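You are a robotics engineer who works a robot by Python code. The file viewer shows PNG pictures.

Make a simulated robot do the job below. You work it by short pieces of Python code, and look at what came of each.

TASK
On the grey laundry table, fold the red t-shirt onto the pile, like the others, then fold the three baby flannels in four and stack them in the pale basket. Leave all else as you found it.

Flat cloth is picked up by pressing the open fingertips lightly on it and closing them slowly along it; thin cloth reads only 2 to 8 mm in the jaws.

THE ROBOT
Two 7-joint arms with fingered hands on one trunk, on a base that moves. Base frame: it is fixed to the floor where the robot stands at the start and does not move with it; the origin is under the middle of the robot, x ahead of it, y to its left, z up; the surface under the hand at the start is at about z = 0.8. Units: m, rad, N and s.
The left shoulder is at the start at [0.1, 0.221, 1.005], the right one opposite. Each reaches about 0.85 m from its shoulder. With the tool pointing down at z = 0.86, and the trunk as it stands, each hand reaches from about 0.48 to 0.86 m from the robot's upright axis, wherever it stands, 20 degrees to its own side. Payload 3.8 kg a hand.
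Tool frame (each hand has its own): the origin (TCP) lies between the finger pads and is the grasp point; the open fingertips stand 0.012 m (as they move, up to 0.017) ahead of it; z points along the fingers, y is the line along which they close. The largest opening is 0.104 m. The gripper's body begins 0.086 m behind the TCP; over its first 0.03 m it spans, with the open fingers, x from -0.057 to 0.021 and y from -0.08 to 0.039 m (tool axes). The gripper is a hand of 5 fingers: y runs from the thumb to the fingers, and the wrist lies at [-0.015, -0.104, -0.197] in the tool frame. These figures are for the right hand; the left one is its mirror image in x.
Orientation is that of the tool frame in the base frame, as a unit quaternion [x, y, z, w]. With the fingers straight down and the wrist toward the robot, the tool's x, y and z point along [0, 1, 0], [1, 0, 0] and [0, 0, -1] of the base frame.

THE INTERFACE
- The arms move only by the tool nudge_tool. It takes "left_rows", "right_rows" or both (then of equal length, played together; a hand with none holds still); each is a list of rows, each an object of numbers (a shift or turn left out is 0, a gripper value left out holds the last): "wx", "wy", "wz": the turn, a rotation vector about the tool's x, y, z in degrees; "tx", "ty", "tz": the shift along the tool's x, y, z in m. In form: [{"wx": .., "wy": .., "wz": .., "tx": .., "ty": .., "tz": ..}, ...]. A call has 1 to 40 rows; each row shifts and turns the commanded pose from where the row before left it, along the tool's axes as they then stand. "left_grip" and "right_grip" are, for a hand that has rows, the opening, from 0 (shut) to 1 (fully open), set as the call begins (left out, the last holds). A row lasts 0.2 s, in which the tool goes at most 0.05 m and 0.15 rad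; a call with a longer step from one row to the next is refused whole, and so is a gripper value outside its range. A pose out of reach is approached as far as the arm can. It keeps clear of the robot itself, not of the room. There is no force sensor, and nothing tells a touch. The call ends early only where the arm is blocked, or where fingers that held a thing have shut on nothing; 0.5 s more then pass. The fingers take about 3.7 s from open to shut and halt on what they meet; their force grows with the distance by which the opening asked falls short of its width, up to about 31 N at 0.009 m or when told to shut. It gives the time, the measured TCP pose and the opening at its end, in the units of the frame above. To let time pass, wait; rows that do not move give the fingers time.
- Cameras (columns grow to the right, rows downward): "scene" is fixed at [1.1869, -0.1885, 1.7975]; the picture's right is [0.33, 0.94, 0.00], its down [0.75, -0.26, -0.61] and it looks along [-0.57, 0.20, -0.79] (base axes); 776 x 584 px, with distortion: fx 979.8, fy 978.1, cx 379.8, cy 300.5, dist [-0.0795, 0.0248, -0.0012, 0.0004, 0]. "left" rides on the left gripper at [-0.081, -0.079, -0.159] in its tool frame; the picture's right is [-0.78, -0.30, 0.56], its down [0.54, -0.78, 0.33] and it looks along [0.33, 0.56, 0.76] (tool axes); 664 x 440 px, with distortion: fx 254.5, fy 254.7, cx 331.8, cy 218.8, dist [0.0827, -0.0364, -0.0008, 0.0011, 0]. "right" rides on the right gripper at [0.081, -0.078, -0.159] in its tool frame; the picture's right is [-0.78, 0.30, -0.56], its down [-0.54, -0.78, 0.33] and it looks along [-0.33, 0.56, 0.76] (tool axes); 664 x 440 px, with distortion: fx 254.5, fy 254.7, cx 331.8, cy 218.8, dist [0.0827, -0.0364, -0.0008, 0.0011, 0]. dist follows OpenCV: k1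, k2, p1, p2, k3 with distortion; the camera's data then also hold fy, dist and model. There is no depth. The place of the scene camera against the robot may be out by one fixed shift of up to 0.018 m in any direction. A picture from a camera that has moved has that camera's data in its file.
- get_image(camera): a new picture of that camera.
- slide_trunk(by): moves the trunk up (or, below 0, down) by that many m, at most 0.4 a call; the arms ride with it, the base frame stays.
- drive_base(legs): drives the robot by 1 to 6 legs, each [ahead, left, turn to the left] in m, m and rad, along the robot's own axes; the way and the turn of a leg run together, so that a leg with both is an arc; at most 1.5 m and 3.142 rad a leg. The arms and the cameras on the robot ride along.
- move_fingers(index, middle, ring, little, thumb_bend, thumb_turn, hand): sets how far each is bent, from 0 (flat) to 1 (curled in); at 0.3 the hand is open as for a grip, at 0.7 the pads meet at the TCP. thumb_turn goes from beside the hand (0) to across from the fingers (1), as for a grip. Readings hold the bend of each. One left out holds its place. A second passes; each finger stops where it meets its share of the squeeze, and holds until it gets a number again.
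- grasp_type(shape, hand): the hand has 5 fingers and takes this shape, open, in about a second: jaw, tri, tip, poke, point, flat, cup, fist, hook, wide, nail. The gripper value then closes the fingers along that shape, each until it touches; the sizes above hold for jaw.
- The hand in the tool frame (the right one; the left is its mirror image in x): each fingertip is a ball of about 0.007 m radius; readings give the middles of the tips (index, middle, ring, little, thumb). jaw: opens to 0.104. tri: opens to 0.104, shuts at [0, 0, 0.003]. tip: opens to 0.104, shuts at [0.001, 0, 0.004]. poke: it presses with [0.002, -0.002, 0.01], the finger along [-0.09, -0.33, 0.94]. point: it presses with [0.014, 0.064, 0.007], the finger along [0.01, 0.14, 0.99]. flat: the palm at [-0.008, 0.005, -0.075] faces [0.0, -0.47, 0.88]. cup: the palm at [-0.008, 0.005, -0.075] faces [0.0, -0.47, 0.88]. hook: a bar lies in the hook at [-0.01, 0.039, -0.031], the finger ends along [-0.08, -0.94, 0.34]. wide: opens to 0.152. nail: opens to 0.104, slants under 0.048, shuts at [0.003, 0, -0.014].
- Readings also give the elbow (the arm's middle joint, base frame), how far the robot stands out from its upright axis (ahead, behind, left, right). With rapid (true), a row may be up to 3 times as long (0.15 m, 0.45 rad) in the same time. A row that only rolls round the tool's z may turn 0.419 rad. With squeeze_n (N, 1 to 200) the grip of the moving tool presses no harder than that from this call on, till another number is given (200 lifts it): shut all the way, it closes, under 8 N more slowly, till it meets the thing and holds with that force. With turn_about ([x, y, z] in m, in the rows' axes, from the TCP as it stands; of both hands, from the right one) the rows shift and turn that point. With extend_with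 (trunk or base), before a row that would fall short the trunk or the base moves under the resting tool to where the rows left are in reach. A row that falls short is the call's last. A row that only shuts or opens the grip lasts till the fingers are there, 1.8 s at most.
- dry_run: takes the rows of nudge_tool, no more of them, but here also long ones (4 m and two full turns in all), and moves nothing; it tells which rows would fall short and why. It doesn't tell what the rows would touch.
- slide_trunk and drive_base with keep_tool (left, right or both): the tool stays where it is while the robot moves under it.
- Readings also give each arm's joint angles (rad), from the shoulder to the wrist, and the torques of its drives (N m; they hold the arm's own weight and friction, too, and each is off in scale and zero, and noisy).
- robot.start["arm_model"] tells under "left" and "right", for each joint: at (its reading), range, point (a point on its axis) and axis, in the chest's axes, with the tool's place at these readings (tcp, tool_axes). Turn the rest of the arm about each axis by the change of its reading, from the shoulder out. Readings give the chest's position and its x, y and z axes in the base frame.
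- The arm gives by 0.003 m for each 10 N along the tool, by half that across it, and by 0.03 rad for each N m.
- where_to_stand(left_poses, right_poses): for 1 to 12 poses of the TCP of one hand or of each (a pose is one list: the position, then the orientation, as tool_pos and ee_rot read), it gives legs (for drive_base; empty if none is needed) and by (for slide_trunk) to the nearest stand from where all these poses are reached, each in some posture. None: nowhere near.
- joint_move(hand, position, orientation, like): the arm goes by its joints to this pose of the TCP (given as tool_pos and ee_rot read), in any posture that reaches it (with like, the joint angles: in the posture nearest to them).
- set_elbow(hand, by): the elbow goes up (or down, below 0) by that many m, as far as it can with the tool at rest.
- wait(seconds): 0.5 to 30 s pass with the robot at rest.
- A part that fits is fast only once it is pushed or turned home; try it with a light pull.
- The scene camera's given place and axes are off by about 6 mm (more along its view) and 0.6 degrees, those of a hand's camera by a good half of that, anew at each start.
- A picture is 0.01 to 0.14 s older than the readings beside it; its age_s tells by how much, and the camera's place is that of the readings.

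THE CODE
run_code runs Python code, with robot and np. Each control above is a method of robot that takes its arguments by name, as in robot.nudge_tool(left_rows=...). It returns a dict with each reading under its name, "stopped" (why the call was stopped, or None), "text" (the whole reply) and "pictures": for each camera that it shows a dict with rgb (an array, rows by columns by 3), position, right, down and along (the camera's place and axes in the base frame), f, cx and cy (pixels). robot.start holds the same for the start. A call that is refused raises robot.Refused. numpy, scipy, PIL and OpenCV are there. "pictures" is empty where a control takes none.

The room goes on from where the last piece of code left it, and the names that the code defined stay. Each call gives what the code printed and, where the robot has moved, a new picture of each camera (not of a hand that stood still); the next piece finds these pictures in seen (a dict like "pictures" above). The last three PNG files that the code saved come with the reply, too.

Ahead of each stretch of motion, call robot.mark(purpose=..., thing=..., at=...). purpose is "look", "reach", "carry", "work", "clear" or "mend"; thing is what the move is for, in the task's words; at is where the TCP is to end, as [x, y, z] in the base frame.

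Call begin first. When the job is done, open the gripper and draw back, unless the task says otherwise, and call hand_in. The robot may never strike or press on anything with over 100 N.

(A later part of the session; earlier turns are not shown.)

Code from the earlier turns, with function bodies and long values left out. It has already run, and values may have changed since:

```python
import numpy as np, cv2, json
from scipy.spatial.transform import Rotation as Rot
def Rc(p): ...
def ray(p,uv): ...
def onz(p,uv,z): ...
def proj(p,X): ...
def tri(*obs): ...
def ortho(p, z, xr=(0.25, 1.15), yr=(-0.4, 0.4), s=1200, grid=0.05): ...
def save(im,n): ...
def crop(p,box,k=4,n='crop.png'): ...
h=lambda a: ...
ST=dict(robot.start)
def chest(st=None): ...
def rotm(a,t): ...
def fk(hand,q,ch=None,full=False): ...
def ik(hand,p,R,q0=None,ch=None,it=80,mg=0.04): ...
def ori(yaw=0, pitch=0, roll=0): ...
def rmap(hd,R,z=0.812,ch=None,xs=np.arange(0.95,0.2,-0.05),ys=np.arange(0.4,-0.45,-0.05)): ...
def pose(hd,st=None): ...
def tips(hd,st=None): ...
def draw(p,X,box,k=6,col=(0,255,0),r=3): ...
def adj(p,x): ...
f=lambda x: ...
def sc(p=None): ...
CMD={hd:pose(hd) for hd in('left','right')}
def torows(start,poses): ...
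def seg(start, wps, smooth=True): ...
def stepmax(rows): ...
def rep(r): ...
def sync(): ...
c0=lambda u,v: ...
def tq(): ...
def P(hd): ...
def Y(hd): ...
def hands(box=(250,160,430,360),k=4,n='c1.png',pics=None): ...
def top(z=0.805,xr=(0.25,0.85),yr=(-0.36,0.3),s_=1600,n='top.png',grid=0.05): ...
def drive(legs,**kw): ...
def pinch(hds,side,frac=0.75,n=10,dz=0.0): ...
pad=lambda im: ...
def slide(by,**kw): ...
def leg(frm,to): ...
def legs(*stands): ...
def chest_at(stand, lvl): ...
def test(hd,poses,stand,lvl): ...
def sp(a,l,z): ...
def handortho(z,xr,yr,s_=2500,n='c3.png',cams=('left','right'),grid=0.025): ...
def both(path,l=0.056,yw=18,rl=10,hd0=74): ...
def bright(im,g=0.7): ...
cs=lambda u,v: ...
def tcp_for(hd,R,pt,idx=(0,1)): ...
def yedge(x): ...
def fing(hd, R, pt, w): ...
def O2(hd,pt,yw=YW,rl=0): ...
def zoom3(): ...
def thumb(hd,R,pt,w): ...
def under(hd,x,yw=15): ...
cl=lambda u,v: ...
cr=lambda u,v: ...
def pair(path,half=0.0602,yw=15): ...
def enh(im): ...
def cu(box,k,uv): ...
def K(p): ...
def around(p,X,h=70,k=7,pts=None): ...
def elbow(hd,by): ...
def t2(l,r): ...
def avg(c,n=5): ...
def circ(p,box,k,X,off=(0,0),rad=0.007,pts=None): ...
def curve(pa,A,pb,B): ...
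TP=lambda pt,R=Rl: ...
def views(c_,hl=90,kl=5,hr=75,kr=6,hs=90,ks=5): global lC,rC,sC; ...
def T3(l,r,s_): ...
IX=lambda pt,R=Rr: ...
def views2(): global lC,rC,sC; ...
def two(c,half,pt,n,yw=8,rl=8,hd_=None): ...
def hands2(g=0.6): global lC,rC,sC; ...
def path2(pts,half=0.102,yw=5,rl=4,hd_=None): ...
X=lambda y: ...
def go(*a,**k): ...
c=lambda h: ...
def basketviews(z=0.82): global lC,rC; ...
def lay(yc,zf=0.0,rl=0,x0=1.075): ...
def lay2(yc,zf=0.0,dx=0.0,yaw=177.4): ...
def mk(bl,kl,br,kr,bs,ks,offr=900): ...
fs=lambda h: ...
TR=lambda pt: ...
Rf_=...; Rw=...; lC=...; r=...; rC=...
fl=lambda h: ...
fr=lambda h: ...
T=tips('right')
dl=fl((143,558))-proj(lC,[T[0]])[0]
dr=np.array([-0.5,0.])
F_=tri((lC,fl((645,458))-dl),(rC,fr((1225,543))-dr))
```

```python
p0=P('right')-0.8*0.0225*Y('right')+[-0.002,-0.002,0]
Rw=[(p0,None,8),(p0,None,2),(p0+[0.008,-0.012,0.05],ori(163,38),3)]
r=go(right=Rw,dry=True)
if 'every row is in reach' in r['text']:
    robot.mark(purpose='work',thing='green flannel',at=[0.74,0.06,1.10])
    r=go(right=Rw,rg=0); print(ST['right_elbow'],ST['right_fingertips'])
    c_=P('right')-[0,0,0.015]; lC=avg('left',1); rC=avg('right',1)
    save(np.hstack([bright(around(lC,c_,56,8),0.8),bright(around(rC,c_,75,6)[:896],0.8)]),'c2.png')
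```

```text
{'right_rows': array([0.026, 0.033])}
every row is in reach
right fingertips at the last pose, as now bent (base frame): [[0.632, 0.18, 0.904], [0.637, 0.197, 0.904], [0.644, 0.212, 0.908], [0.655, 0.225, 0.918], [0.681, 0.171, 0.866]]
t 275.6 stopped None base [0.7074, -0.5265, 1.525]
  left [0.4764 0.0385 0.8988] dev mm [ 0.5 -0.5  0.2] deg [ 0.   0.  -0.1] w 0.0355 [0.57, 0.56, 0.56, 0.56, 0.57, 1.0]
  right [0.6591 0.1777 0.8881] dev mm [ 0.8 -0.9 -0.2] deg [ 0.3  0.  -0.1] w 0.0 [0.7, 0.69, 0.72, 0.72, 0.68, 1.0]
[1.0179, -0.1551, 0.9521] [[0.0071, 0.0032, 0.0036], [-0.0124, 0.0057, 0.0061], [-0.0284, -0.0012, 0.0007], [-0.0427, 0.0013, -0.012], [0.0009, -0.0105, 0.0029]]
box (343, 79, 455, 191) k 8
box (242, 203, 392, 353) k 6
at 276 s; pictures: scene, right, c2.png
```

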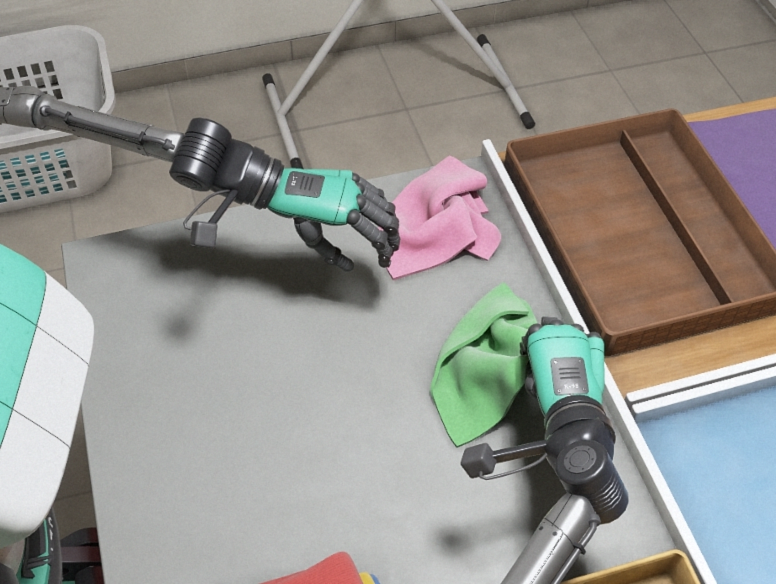

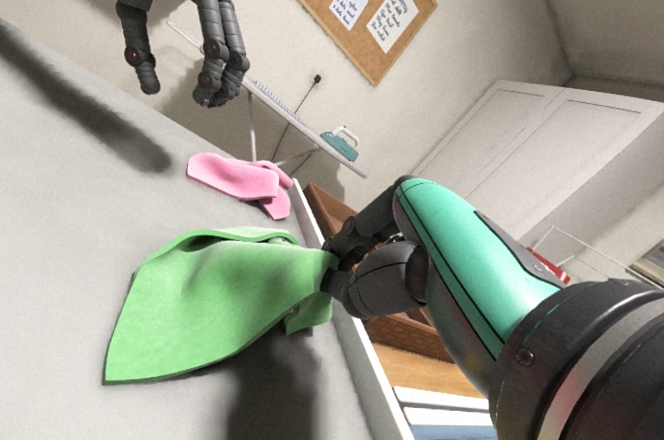

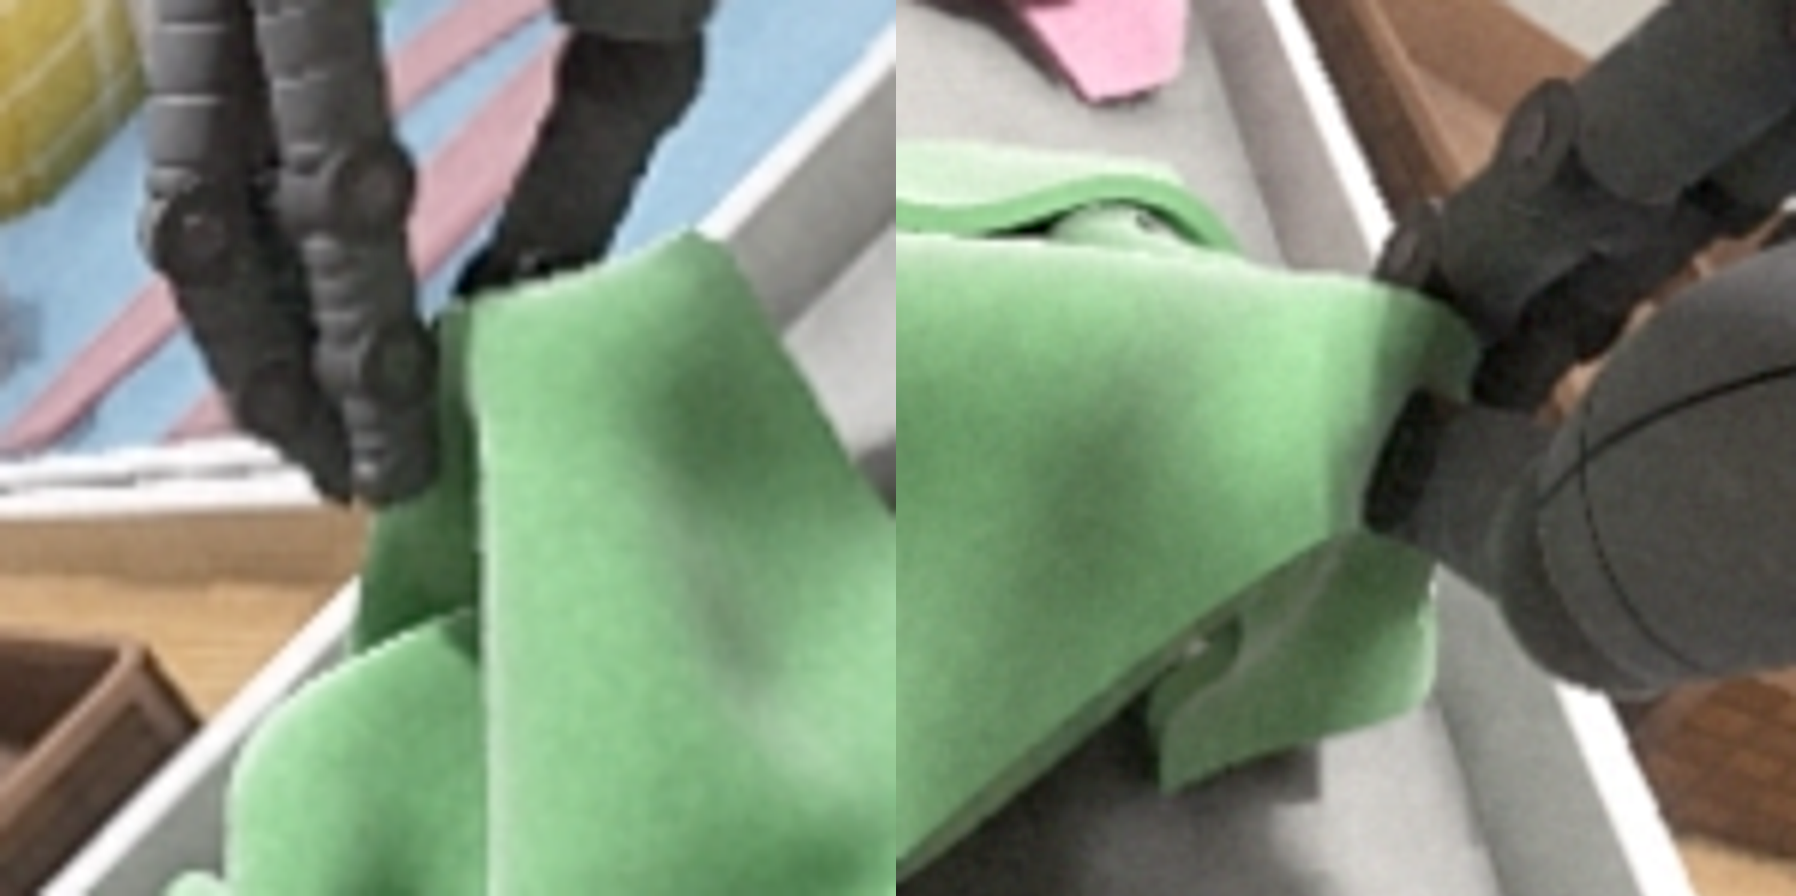

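```python
Rw=[((0.675,0.14,0.96),ori(148,28),4),((0.685,0.07,1.04),ori(120,17),5),((0.68,0.0,1.085),ori(92,12),5)]
Lw=[((0.45,0.03,0.915),ori(58,26),5),((0.42,0.02,0.93),ori(52,22),5)]
r=go(left=Lw,right=Rw,dry=True)
if 'every row is in reach' in r['text']:
    r=go(left=Lw,right=Rw); print(ST['left_elbow'],ST['right_elbow'])
    lC=avg('left',1); rC=avg('right',1); sC=sc(); save(around(sC,(0.68,0.0,0.93),130,4),'c3.png')
```

```text
{'left_rows': array([0.007, 0.025]), 'right_rows': array([0.022, 0.105])}
every row is in reach
left fingertips at the last pose, as now bent (base frame): [[0.44, 0.035, 0.936], [0.427, 0.045, 0.936], [0.414, 0.055, 0.939], [0.4, 0.061, 0.953], [0.406, 0.001, 0.918]]
right fingertips at the last pose, as now bent (base frame): [[0.674, 0.003, 1.082], [0.693, 0.007, 1.081], [0.709, 0.0, 1.084], [0.724, 0.0, 1.097], [0.68, -0.01, 1.08]]
t 279.3 stopped None base [0.7074, -0.5264, 1.525]
  left [0.421  0.02   0.9306] dev mm [ 1.  -0.   0.6] deg [ 0.1  0.1 -0. ] w 0.0355 [0.57, 0.56, 0.56, 0.56, 0.56, 1.0]
  right [6.8100e-01 6.0000e-04 1.0854e+00] dev mm [1.  0.6 0.4] deg [ 0.2 -0.1  0.2] w 0.0 [0.7, 0.69, 0.72, 0.72, 0.68, 1.0]
[0.2019, -0.4169, 1.043] [1.014, -0.2299, 1.2019]
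box (260, 260, 520, 520) k 4
at 280 s; pictures: scene, right, left, c3.png
```

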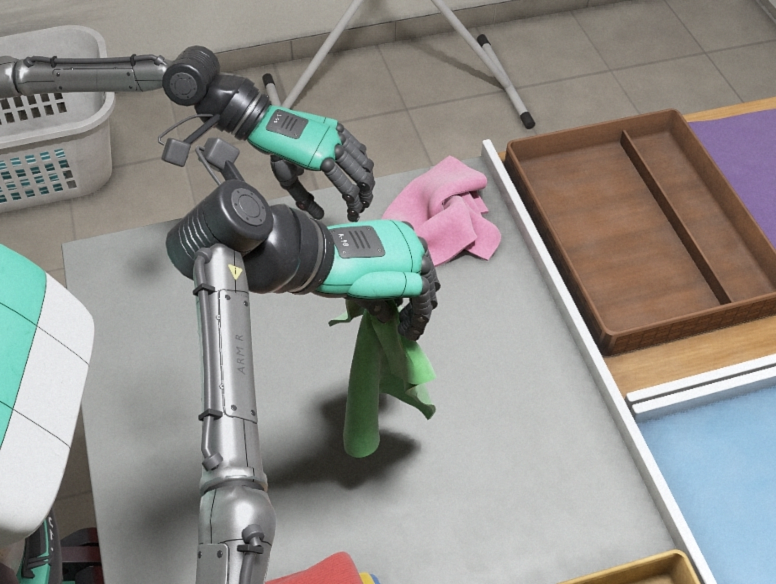

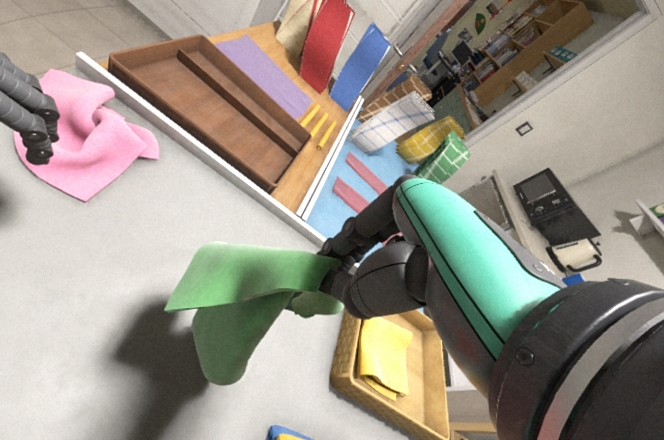

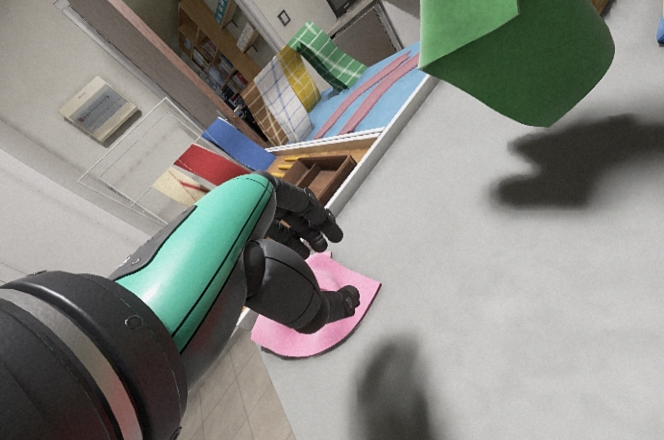

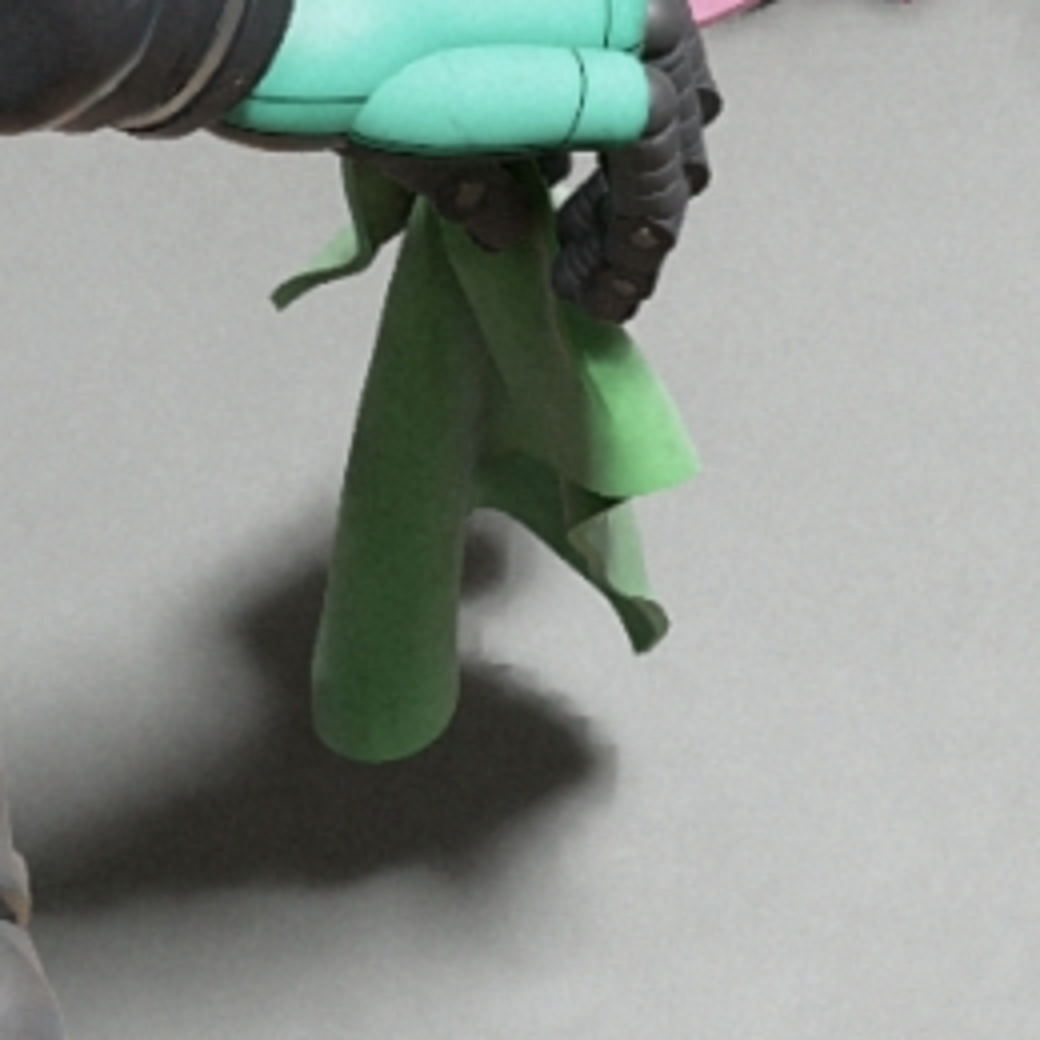

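```python
lC=avg('left',1); rC=avg('right',1); sC=sc()
save(np.hstack([bright(crop(lC,(410,0,630,180),5,None),0.6),bright(crop(rC,(150,220,360,400),5,None),0.6)]),'c2.png'); save(bright(crop(sC,(300,280,450,470),6,None),0.6),'c3.png')
```

```text
at 284 s; pictures: c3.png
```

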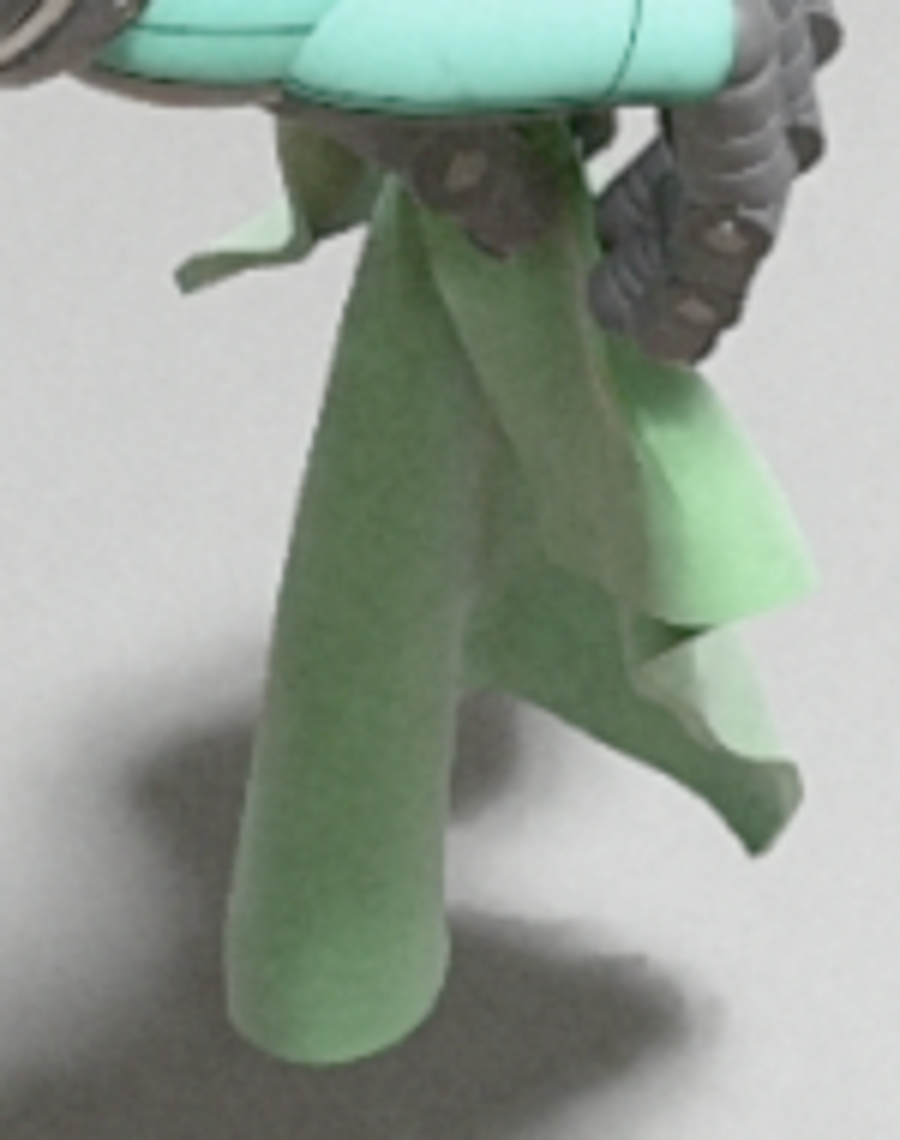

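View /workdir/runs/start0/c2.png

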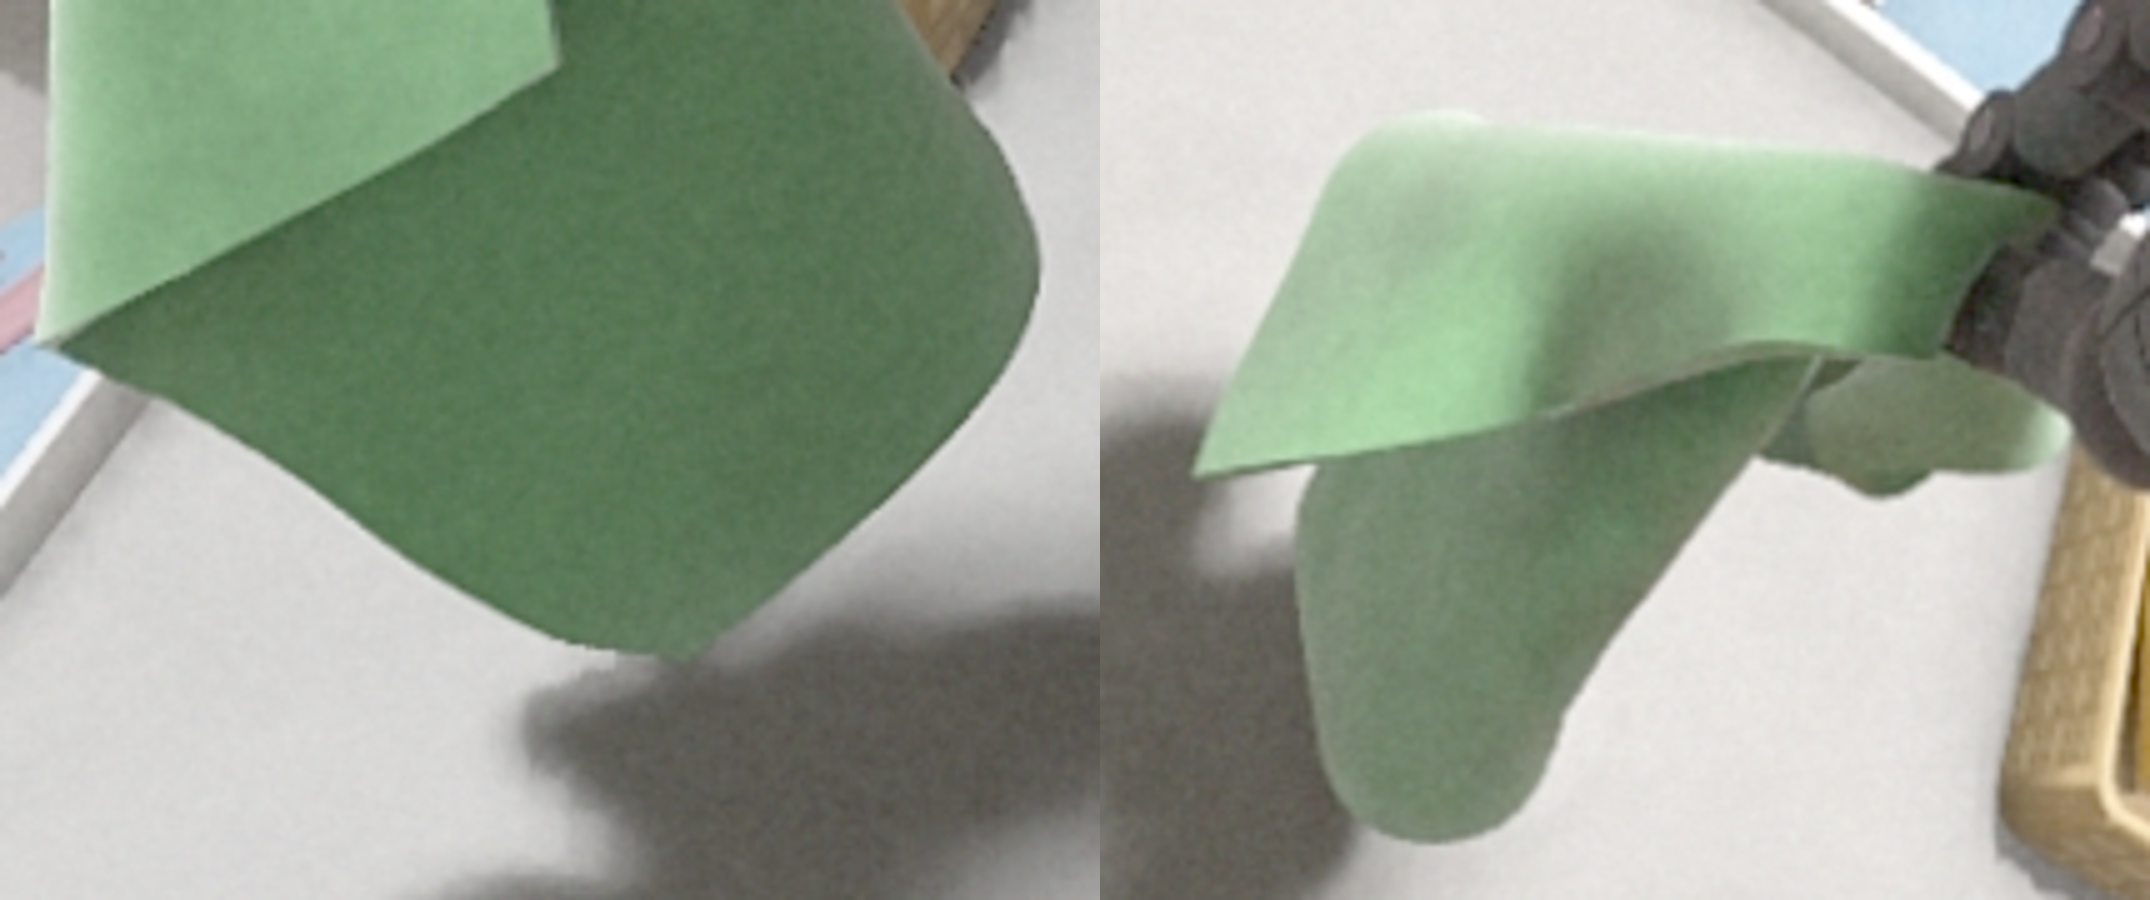

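```python
fl=lambda h:np.array(cu((410,0),5,h)); fr=lambda h:np.array(cu((150,220),5,(h[0]-1100,h[1]))); fs=lambda h:np.array(cu((300,280),6,h))
print('E',tri((lC,fl((560,66))),(rC,fr((1195,476))),(sC,fs((180,280)))),tri((lC,fl((560,66))),(rC,fr((1195,476)))))
print('side hem'); curve(lC,[fl(h) for h in[(450,125),(340,185),(200,265),(45,345)]],rC,np.array([fr(h) for h in[(1195,476),(1250,350),(1310,220),(1350,145),(1410,112),(1480,118)]]))
print('top hem'); curve(sC,[fs(h) for h in[(230,270),(300,250)]],rC,np.array([fr(h) for h in[(1195,476),(1400,445),(1600,395),(1780,343),(1930,357)]]))
print('top hem L'); curve(lC,[fl(h) for h in[(552,30),(546,2)]],rC,np.array([fr(h) for h in[(1195,476),(1400,445),(1600,395),(1780,343),(1930,357)]]))
print('G',tri((lC,fl((688,660))),(rC,fr((1310,480)))),'bottom fold',tri((lC,fl((1040,260))),(rC,fr((1440,840))),(sC,fs((300,1060)))))
print(tips('right').round(3))
```

```text
E (array([ 0.6094, -0.041 ,  0.9684]), [0.0014, 0.0025, 0.0023]) (array([ 0.6116, -0.0391,  0.9662]), [0.0002, 0.0002])
side hem
(array([ 0.6089, -0.0276,  0.9662]), [0.0001, 0.0001]) 11
(array([ 0.6059, -0.0143,  0.9662]), [0.0001, 0.0001]) 23
(array([0.6019, 0.0052, 0.9657]), [0.0001, 0.0001]) 38
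(array([0.6027, 0.0356, 0.9639]), [0.0, 0.0]) 75
top hem
(array([ 0.6225, -0.0376,  0.9894]), [0.0001, 0.0001]) 13
(array([ 0.6412, -0.0305,  1.0172]), [0.0, 0.0]) 37
top hem L
(array([ 0.6133, -0.0388,  0.97  ]), [0.0, 0.0]) 2
(array([ 0.615 , -0.0382,  0.9727]), [0.0001, 0.0001]) 4
G (array([ 0.6407, -0.0076,  0.8456]), [0.0132, 0.0132]) bottom fold (array([ 0.705 , -0.0546,  0.8658]), [0.0013, 0.0018, 0.0014])
[[ 6.740e-01  3.000e-03  1.082e+00]
 [ 6.930e-01  8.000e-03  1.081e+00]
 [ 7.090e-01  1.000e-03  1.085e+00]
 [ 7.240e-01  1.000e-03  1.097e+00]
 [ 6.840e-01 -8.000e-03  1.080e+00]]
at 284 s; pictures: none, as the robot has not moved
```

```python
def frame(y,z):
    z=np.array(z,float); z/=np.linalg.norm(z); y=np.array(y,float); y-=y@z*z; y/=np.linalg.norm(y); return np.c_[np.cross(y,z),y,z]
E_=np.array([0.611,-0.040,0.967]); sd=np.array([-0.19,0.98,-0.02]); tp=np.array([0.5,0.15,0.85]); nA=-np.cross(sd,tp); nA/=np.linalg.norm(nA)
Ra=frame(nA+[0,0,0.25],sd); print(Ra.round(2),np.degrees(np.linalg.norm(Rot.from_matrix(Ra@CMD['left'][1].T).as_rotvec())))
pa=E_+0.017*(sd+tp)-0.0035*Ra[:,2]; pre=pa-0.05*Ra[:,2]
Rm=Rot.from_rotvec(0.5*Rot.from_matrix(Ra@CMD['left'][1].T).as_rotvec()).as_matrix()@CMD['left'][1]
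Lw=[((0.52,-0.05,0.965),Rm,7),(pre,Ra,7)]
r=go(left=Lw,dry=True)
print(test('left',[(pre,Ra),(pa,Ra)],ST['robot x, y, heading'],0.0))
```

```text
[[-0.66 -0.73 -0.19]
 [-0.14 -0.13  0.98]
 [-0.74  0.67 -0.02]] 106.45765459867867
{'left_rows': array([0.02 , 0.133])}
left hand would fall short: row 4, 5, 6, 7, 8, 9, 10, 11, 12, 13, 14 (row 4: joint 4 at its end (1 is at the shoulder); short by 0.016 m and 0.105 rad; another posture of the arm reaches the last pose; with extend_with the robot looks for a place from which the rows are in reach)
left fingertips at the last pose, as now bent (base frame): [[0.612, -0.073, 1.004], [0.601, -0.075, 0.991], [0.59, -0.081, 0.98], [0.581, -0.097, 0.971], [0.645, -0.068, 0.965]]
['ok(q4 2.32 q6 1.73)', 'ok(q4 2.23 q6 1.67)']
at 284 s; pictures: scene
```

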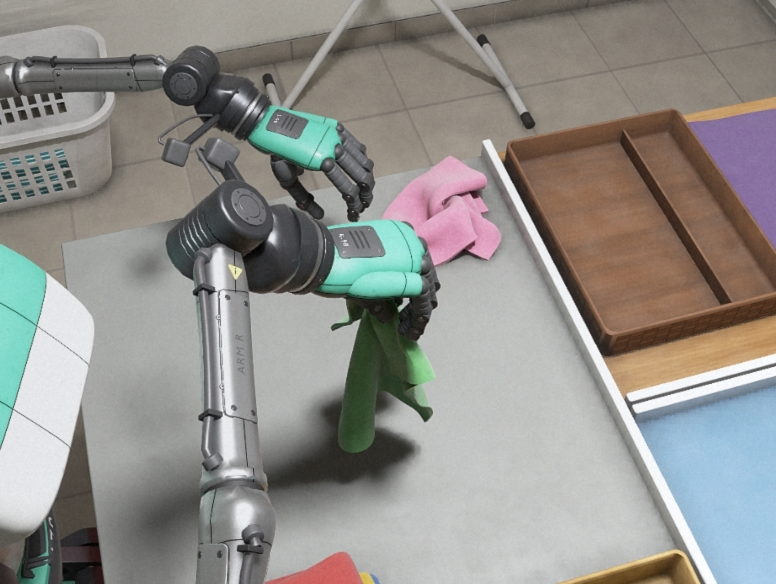

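```python
pr0=P('right'); pr1=np.array([0.73,0.12,1.11]); Rz=Rot.from_euler('z',-24,degrees=True).as_matrix()
E2=pr1+Rz@(E_-pr0); sd2=Rz@sd; tp2=Rz@tp; nA2=Rz@nA; print(E2)
Ra=frame(nA2+[0,0,0.25],sd2); pa=E2+0.017*(sd2+tp2)-0.0035*Ra[:,2]; pre=pa-0.06*Ra[:,2]
Rm=Rot.from_rotvec(0.5*Rot.from_matrix(Ra@CMD['left'][1].T).as_rotvec()).as_matrix()@CMD['left'][1]
Lw=[((0.52,0.065,0.97),Rm,7),(pre,Ra,7)]; Rw=[(pr1,ori(68,14),8)]
r=go(left=Lw,right=Rw,dry=True)
if 'every row is in reach' in r['text']:
    robot.mark(purpose='reach',thing='green flannel',at=[float(v) for v in pa])
    r=go(left=Lw,right=Rw,lg=0.028/0.104); print(ST['left_elbow'],ST['right_elbow'],ST['left_joint angles'])
```

```text
[0.6506959  0.11152301 0.992     ]
{'left_rows': array([0.021, 0.115]), 'right_rows': array([0.017, 0.053])}
every row is in reach
left fingertips at the last pose, as now bent (base frame): [[0.636, 0.072, 1.029], [0.625, 0.074, 1.017], [0.613, 0.073, 1.005], [0.599, 0.062, 0.996], [0.669, 0.062, 0.991]]
right fingertips at the last pose, as now bent (base frame): [[0.725, 0.125, 1.107], [0.745, 0.122, 1.106], [0.757, 0.109, 1.109], [0.77, 0.102, 1.122], [0.729, 0.111, 1.105]]
t 287.7 stopped None base [0.7075, -0.5265, 1.525]
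  left [0.6496 0.064  1.0079] dev mm [ 0.6 -1.1  0.5] deg [-0.2 -0.1 -0. ] w 0.0256 [0.59, 0.59, 0.59, 0.59, 0.61, 1.0]
  right [0.7309 0.1197 1.1101] dev mm [ 0.9 -0.3  0.1] deg [ 0.1 -0.1  0. ] w 0.0 [0.7, 0.68, 0.72, 0.72, 0.68, 1.0]
[0.3442, -0.18, 0.904] [0.949, -0.208, 1.1939] [1.464, 0.67, -1.407, 2.225, -0.764, -1.763, 2.3]
at 288 s; pictures: scene, right, left
```

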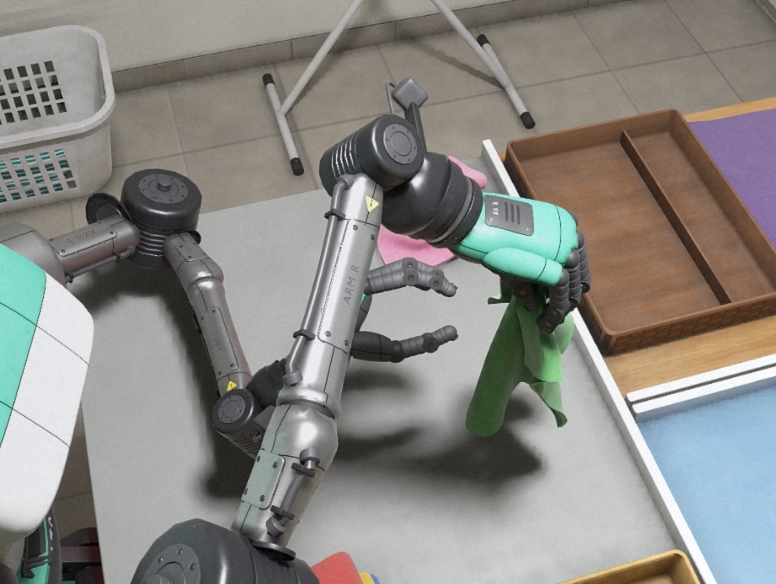

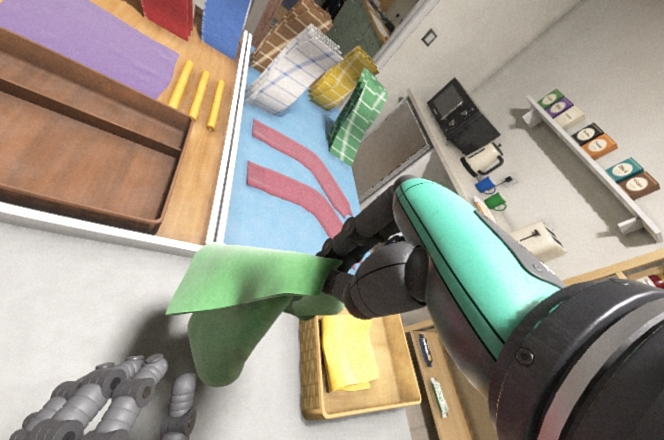

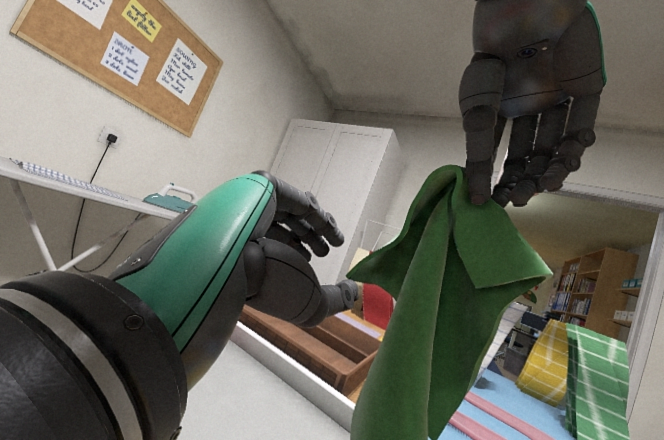

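```python
robot.wait(seconds=0.5) if False else None
lC=avg('left',1); rC=avg('right',1); sC=sc()
T=tips('left')
save(np.hstack([circ(lC,(310,160,470,330),6,T),circ(rC,(110,235,280,405),6,T)]),'c2.png')
```

```text
at 291 s; pictures: c2.png
```

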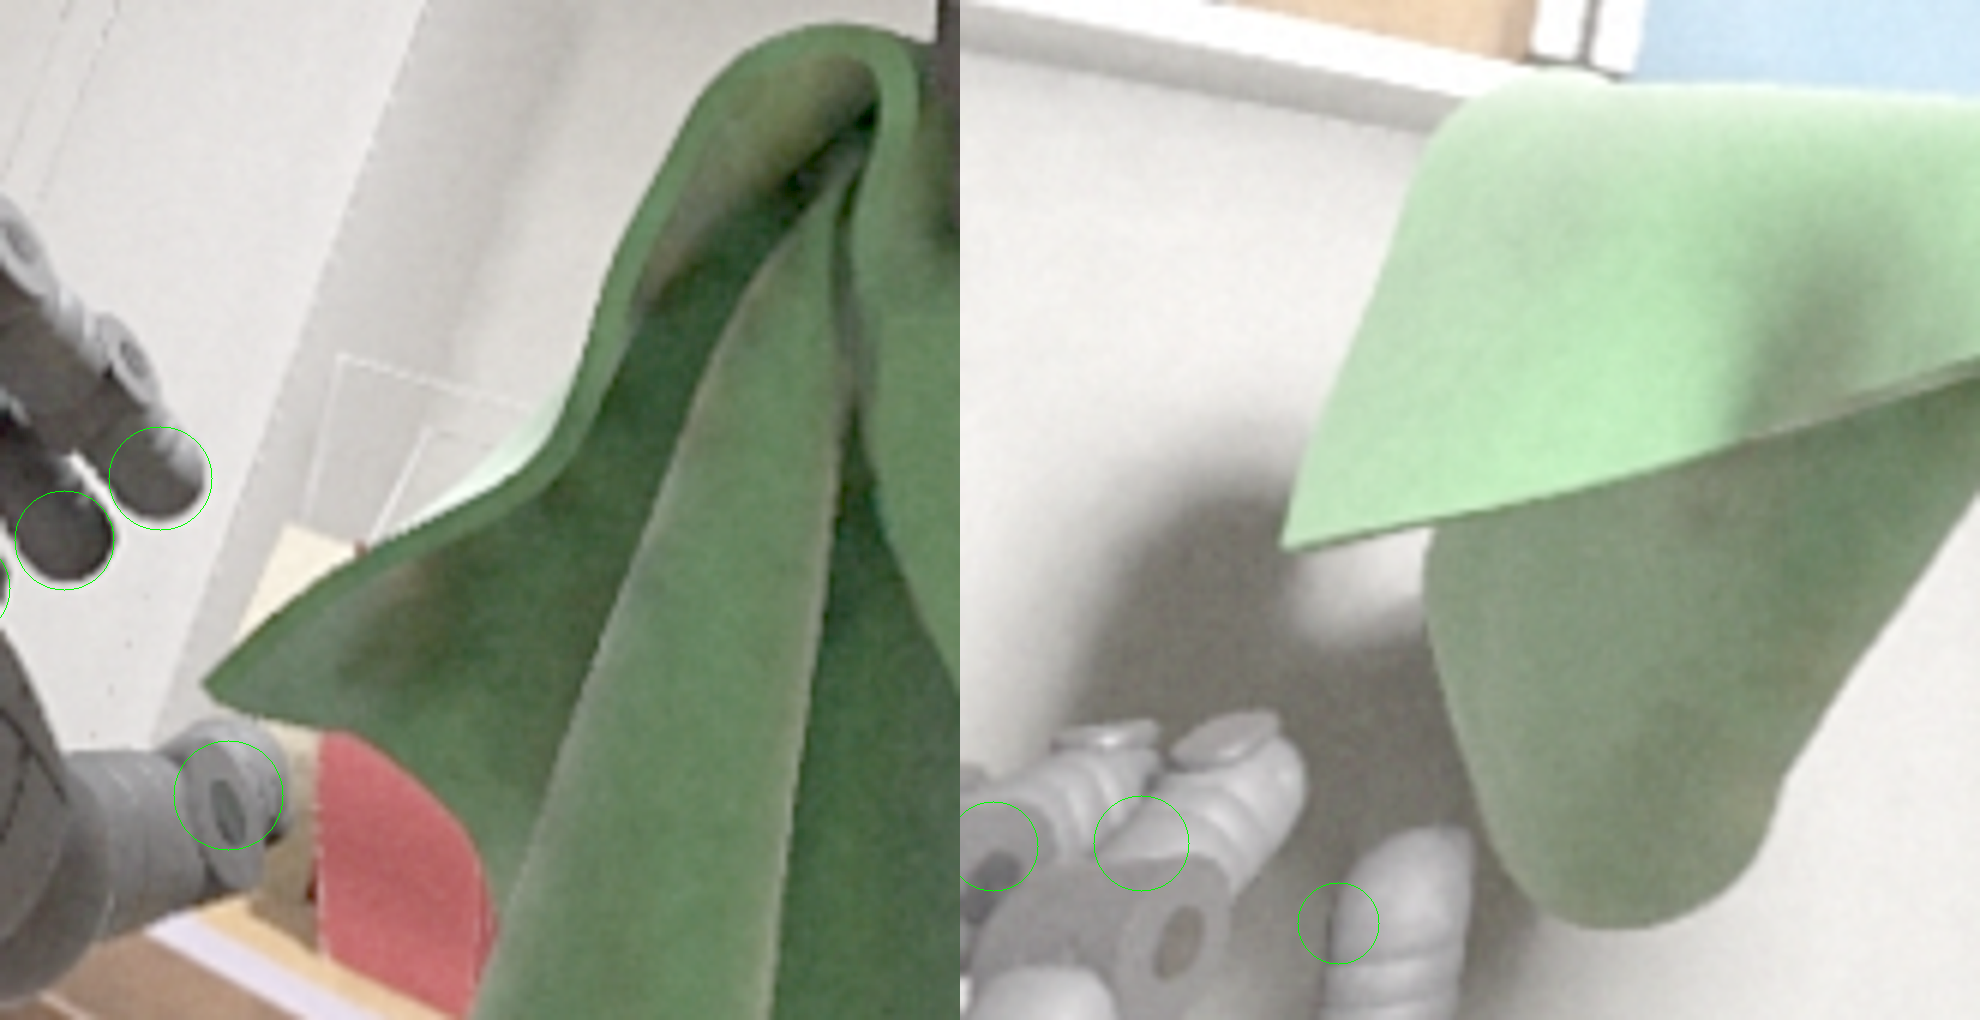

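```python
fl=lambda h:np.array(cu((310,160),6,h)); fr=lambda h:np.array(cu((110,235),6,(h[0]-960,h[1])))
print(tri((lC,fl((160,472))),(rC,fr((1258,782)))),T[0].round(4),tri((lC,fl((228,775))),(rC,fr((1425,868)))),T[4].round(4))
sh=(np.array(tri((lC,fl((160,472))),(rC,fr((1258,782))))[0])-T[0]+np.array(tri((lC,fl((228,775))),(rC,fr((1425,868))))[0])-T[4])/2
dr=(fr((1258,782))-proj(rC,[T[0]])[0]+fr((1425,868))-proj(rC,[T[4]])[0])/2; print(dr)
p,R=pose('left')
Ee=tri((lC,fl((203,685))),(rC,fr((1282,550))-dr)); print('E',Ee,(R.T@(Ee[0]-p)).round(4))
def curve2(pa,A,pb,B):
    t=np.linspace(0,len(B)-1,120); Bi=np.c_[np.interp(t,range(len(B)),B[:,0]),np.interp(t,range(len(B)),B[:,1])]; out=[]
    for a in A:
        res=[tri((pa,a),(pb,b)) for b in Bi]; i=int(np.argmin([r[1][0] for r in res])); out.append(res[i][0])
    return np.array(out)
h1=curve2(lC,[fl(h) for h in[(270,625),(340,578),(420,535),(530,475)]],rC,np.array([fr(h)-dr for h in[(1282,550),(1500,508),(1700,452),(1980,365)]]))
h2=curve2(lC,[fl(h) for h in[(260,712),(330,727),(400,765)]],rC,np.array([fr(h)-dr for h in[(1282,550),(1330,410),(1380,270),(1425,160),(1480,95)]]))
print(((h1-p)@R).round(4),((h2-p)@R).round(4))
```

```text
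(array([0.6435, 0.0729, 1.028 ]), [0.0051, 0.0051]) [0.6394 0.0706 1.0261] (array([0.6686, 0.0669, 0.9967]), [0.0048, 0.0048]) [0.6654 0.0641 0.9934]
[16.86949599 -9.78450197]
E (array([0.6428, 0.0992, 1.0008]), [0.002, 0.002]) [0.0145 0.0066 0.0329]
[[-0.0005  0.0081  0.0335]
 [-0.0129  0.0092  0.0344]
 [-0.0255  0.0099  0.0368]
 [-0.0424  0.0107  0.04  ]] [[0.0196 0.0096 0.0642]
 [0.0193 0.0109 0.0897]
 [0.0178 0.0051 0.1001]]
at 291 s; pictures: none, as the robot has not moved
```

```python
p,R=CMD['left']
p1=p+R@np.array([0.001,0.006,0.0475])
r=go(left=[(p1,R,4)],dry=True)
if 'every row is in reach' in r['text']:
    r=go(left=[(p1,R,4)])
    lC=avg('left',1); rC=avg('right',1)
    save(np.hstack([bright(crop(lC,(280,170,440,340),6,None),0.6),bright(crop(rC,(110,235,280,405),6,None),0.7)]),'c2.png')
```

```text
{'left_rows': array([0.012, 0.   ])}
every row is in reach
left fingertips at the last pose, as now bent (base frame): [[0.645, 0.118, 1.029], [0.634, 0.121, 1.016], [0.622, 0.12, 1.005], [0.608, 0.109, 0.995], [0.671, 0.111, 0.996]]
t 292.1 stopped None base [0.7074, -0.5265, 1.525]
  left [0.6552 0.1116 1.0101] dev mm [ 0.5 -1.   0.4] deg [-0.2  0.  -0.1] w 0.0256 [0.59, 0.59, 0.59, 0.59, 0.61, 1.0]
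  right [0.7306 0.1196 1.1101] dev mm [ 0.6 -0.4  0.1] deg [ 0.1 -0.1  0. ] w 0.0 [0.7, 0.68, 0.72, 0.72, 0.68, 1.0]
at 292 s; pictures: scene, left, c2.png
```

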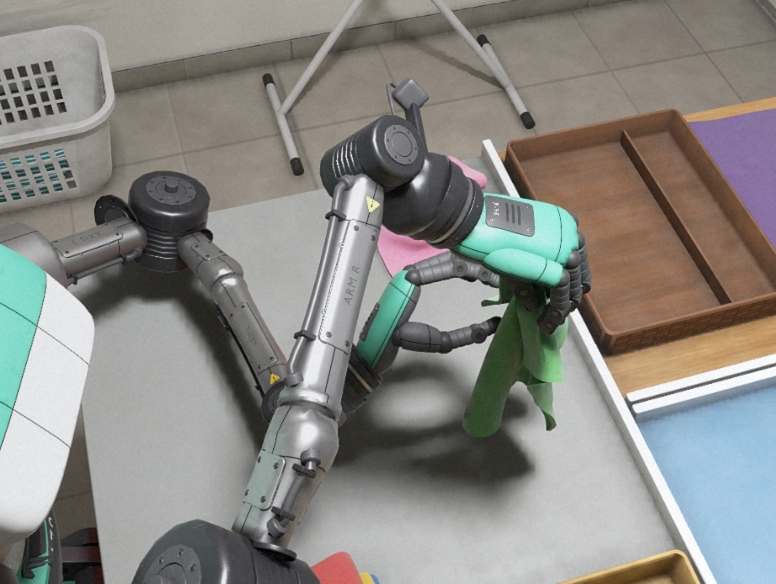

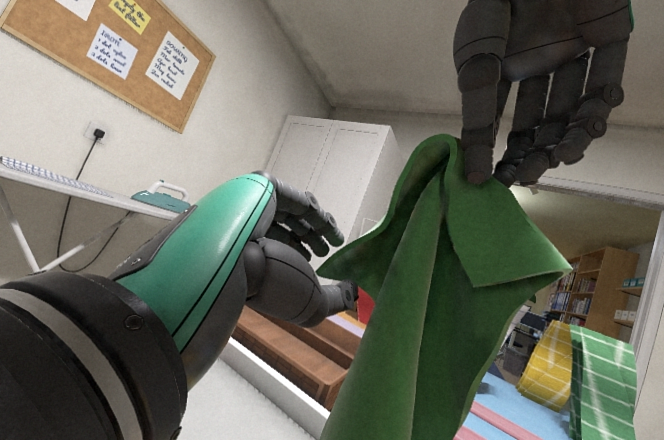

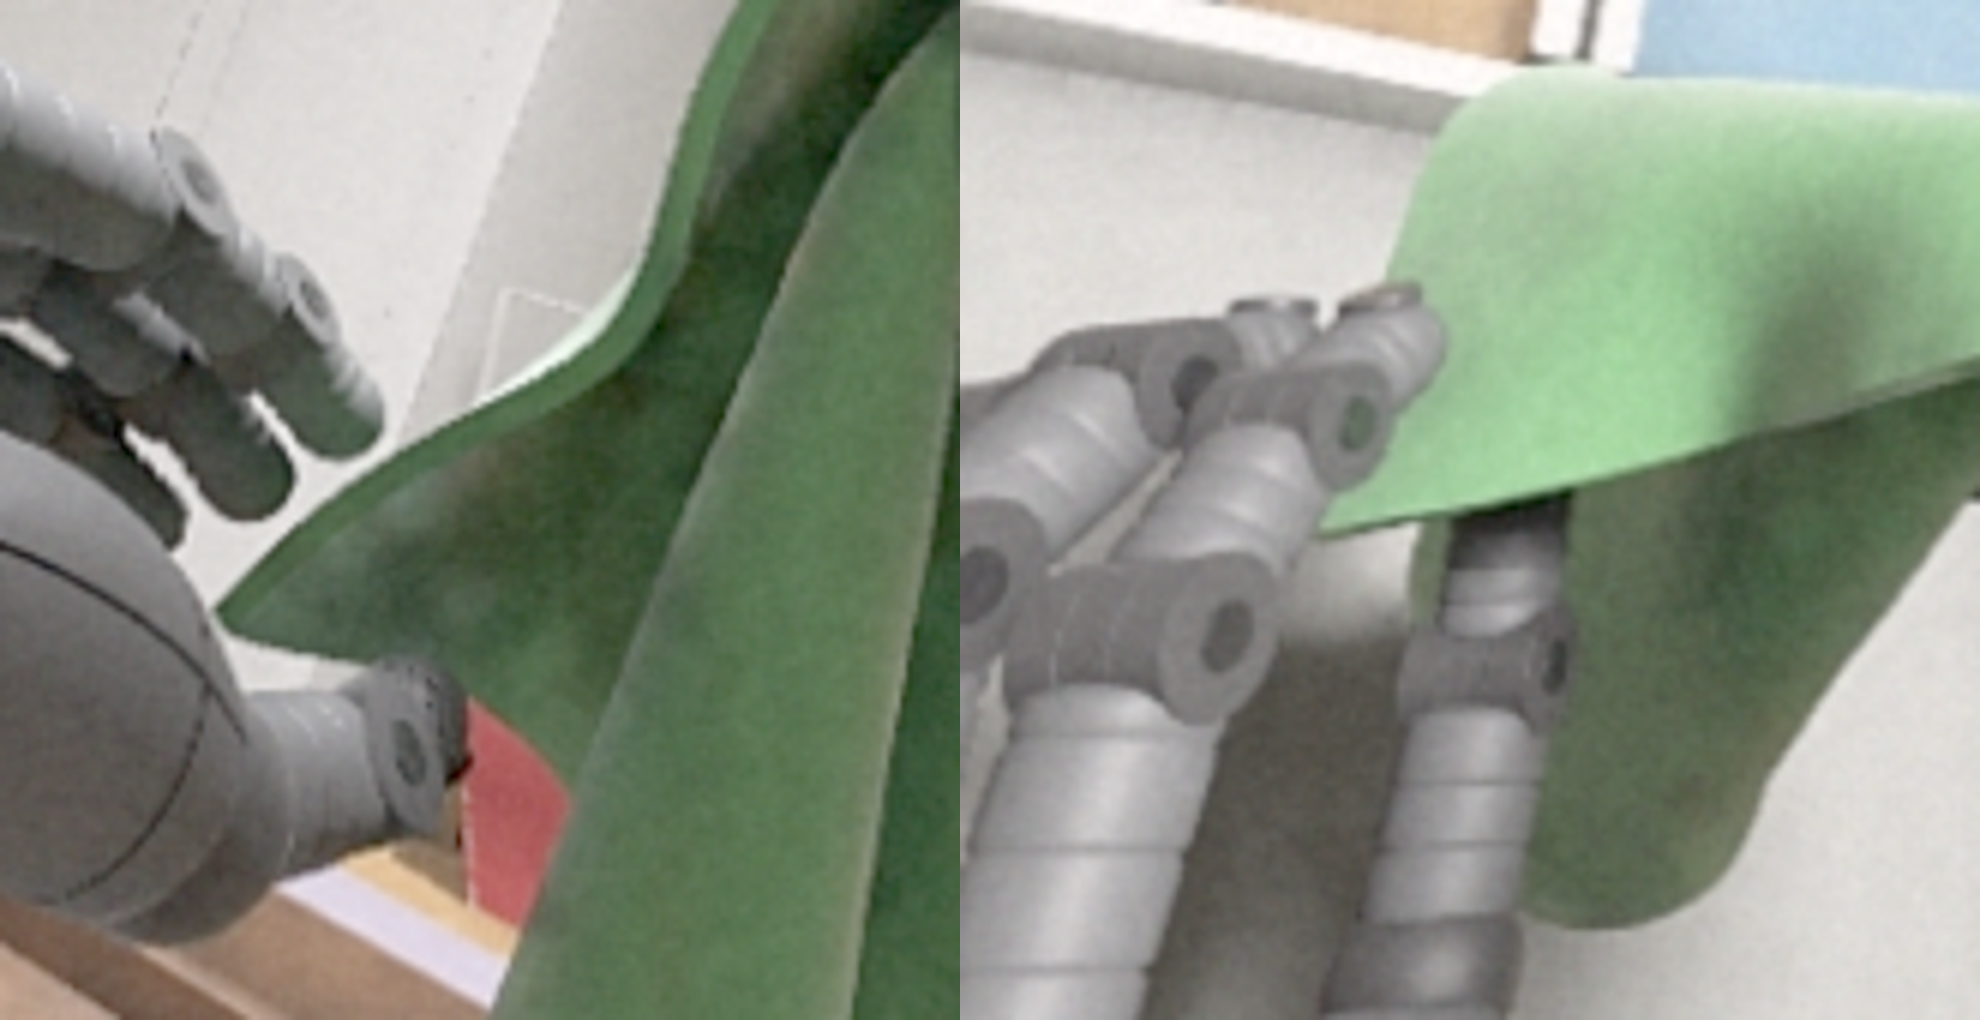

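```python
print(P('left'),P('right'))
```

```text
[0.65474152 0.11256247 1.00970962] [0.73 0.12 1.11]
at 292 s; pictures: none, as the robot has not moved
```

```python
print(ST.keys())
hands2(0.7)
save(np.hstack([lC['rgb'],rC['rgb']]),'c1.png'); save(sC['rgb'],'c3.png')
print(tips('left').round(3)); print(tips('right').round(3)); print(pose('left')[1].round(2), pose('right')[1].round(2))
```

```text
dict_keys(['stopped', 'text', 'time_s', 'left_tool_pos', 'left_ee_rot', 'left_gripper_width', 'left_shape', 'left_bend', 'left_fingertips', 'left_joint angles', 'left_joint torques', 'left_elbow', 'right_tool_pos', 'right_ee_rot', 'right_gripper_width', 'right_shape', 'right_bend', 'right_fingertips', 'right_joint angles', 'right_joint torques', 'right_elbow', 'trunk travel left (down, up)', 'robot x, y, heading', 'stands out', 'chest position', 'chest axes', 'pictures', 'arm_model', "left joints allow a turn about the tool's z of", "right joints allow a turn about the tool's z of", 'cut short', 'right hand out of reach, approached as far as the arm can', 'left hand out of reach, approached as far as the arm can'])
[[0.645 0.118 1.028]
 [0.634 0.121 1.016]
 [0.622 0.12  1.004]
 [0.607 0.109 0.995]
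 [0.671 0.112 0.996]]
[[0.725 0.125 1.107]
 [0.745 0.123 1.106]
 [0.757 0.108 1.109]
 [0.77  0.102 1.122]
 [0.731 0.11  1.105]]
[[-0.66 -0.72  0.23]
 [ 0.13  0.18  0.97]
 [-0.74  0.67 -0.02]] [[-0.93  0.36  0.09]
 [ 0.37  0.9   0.23]
 [-0.    0.24 -0.97]]
at 292 s; pictures: c1.png, c3.png
```

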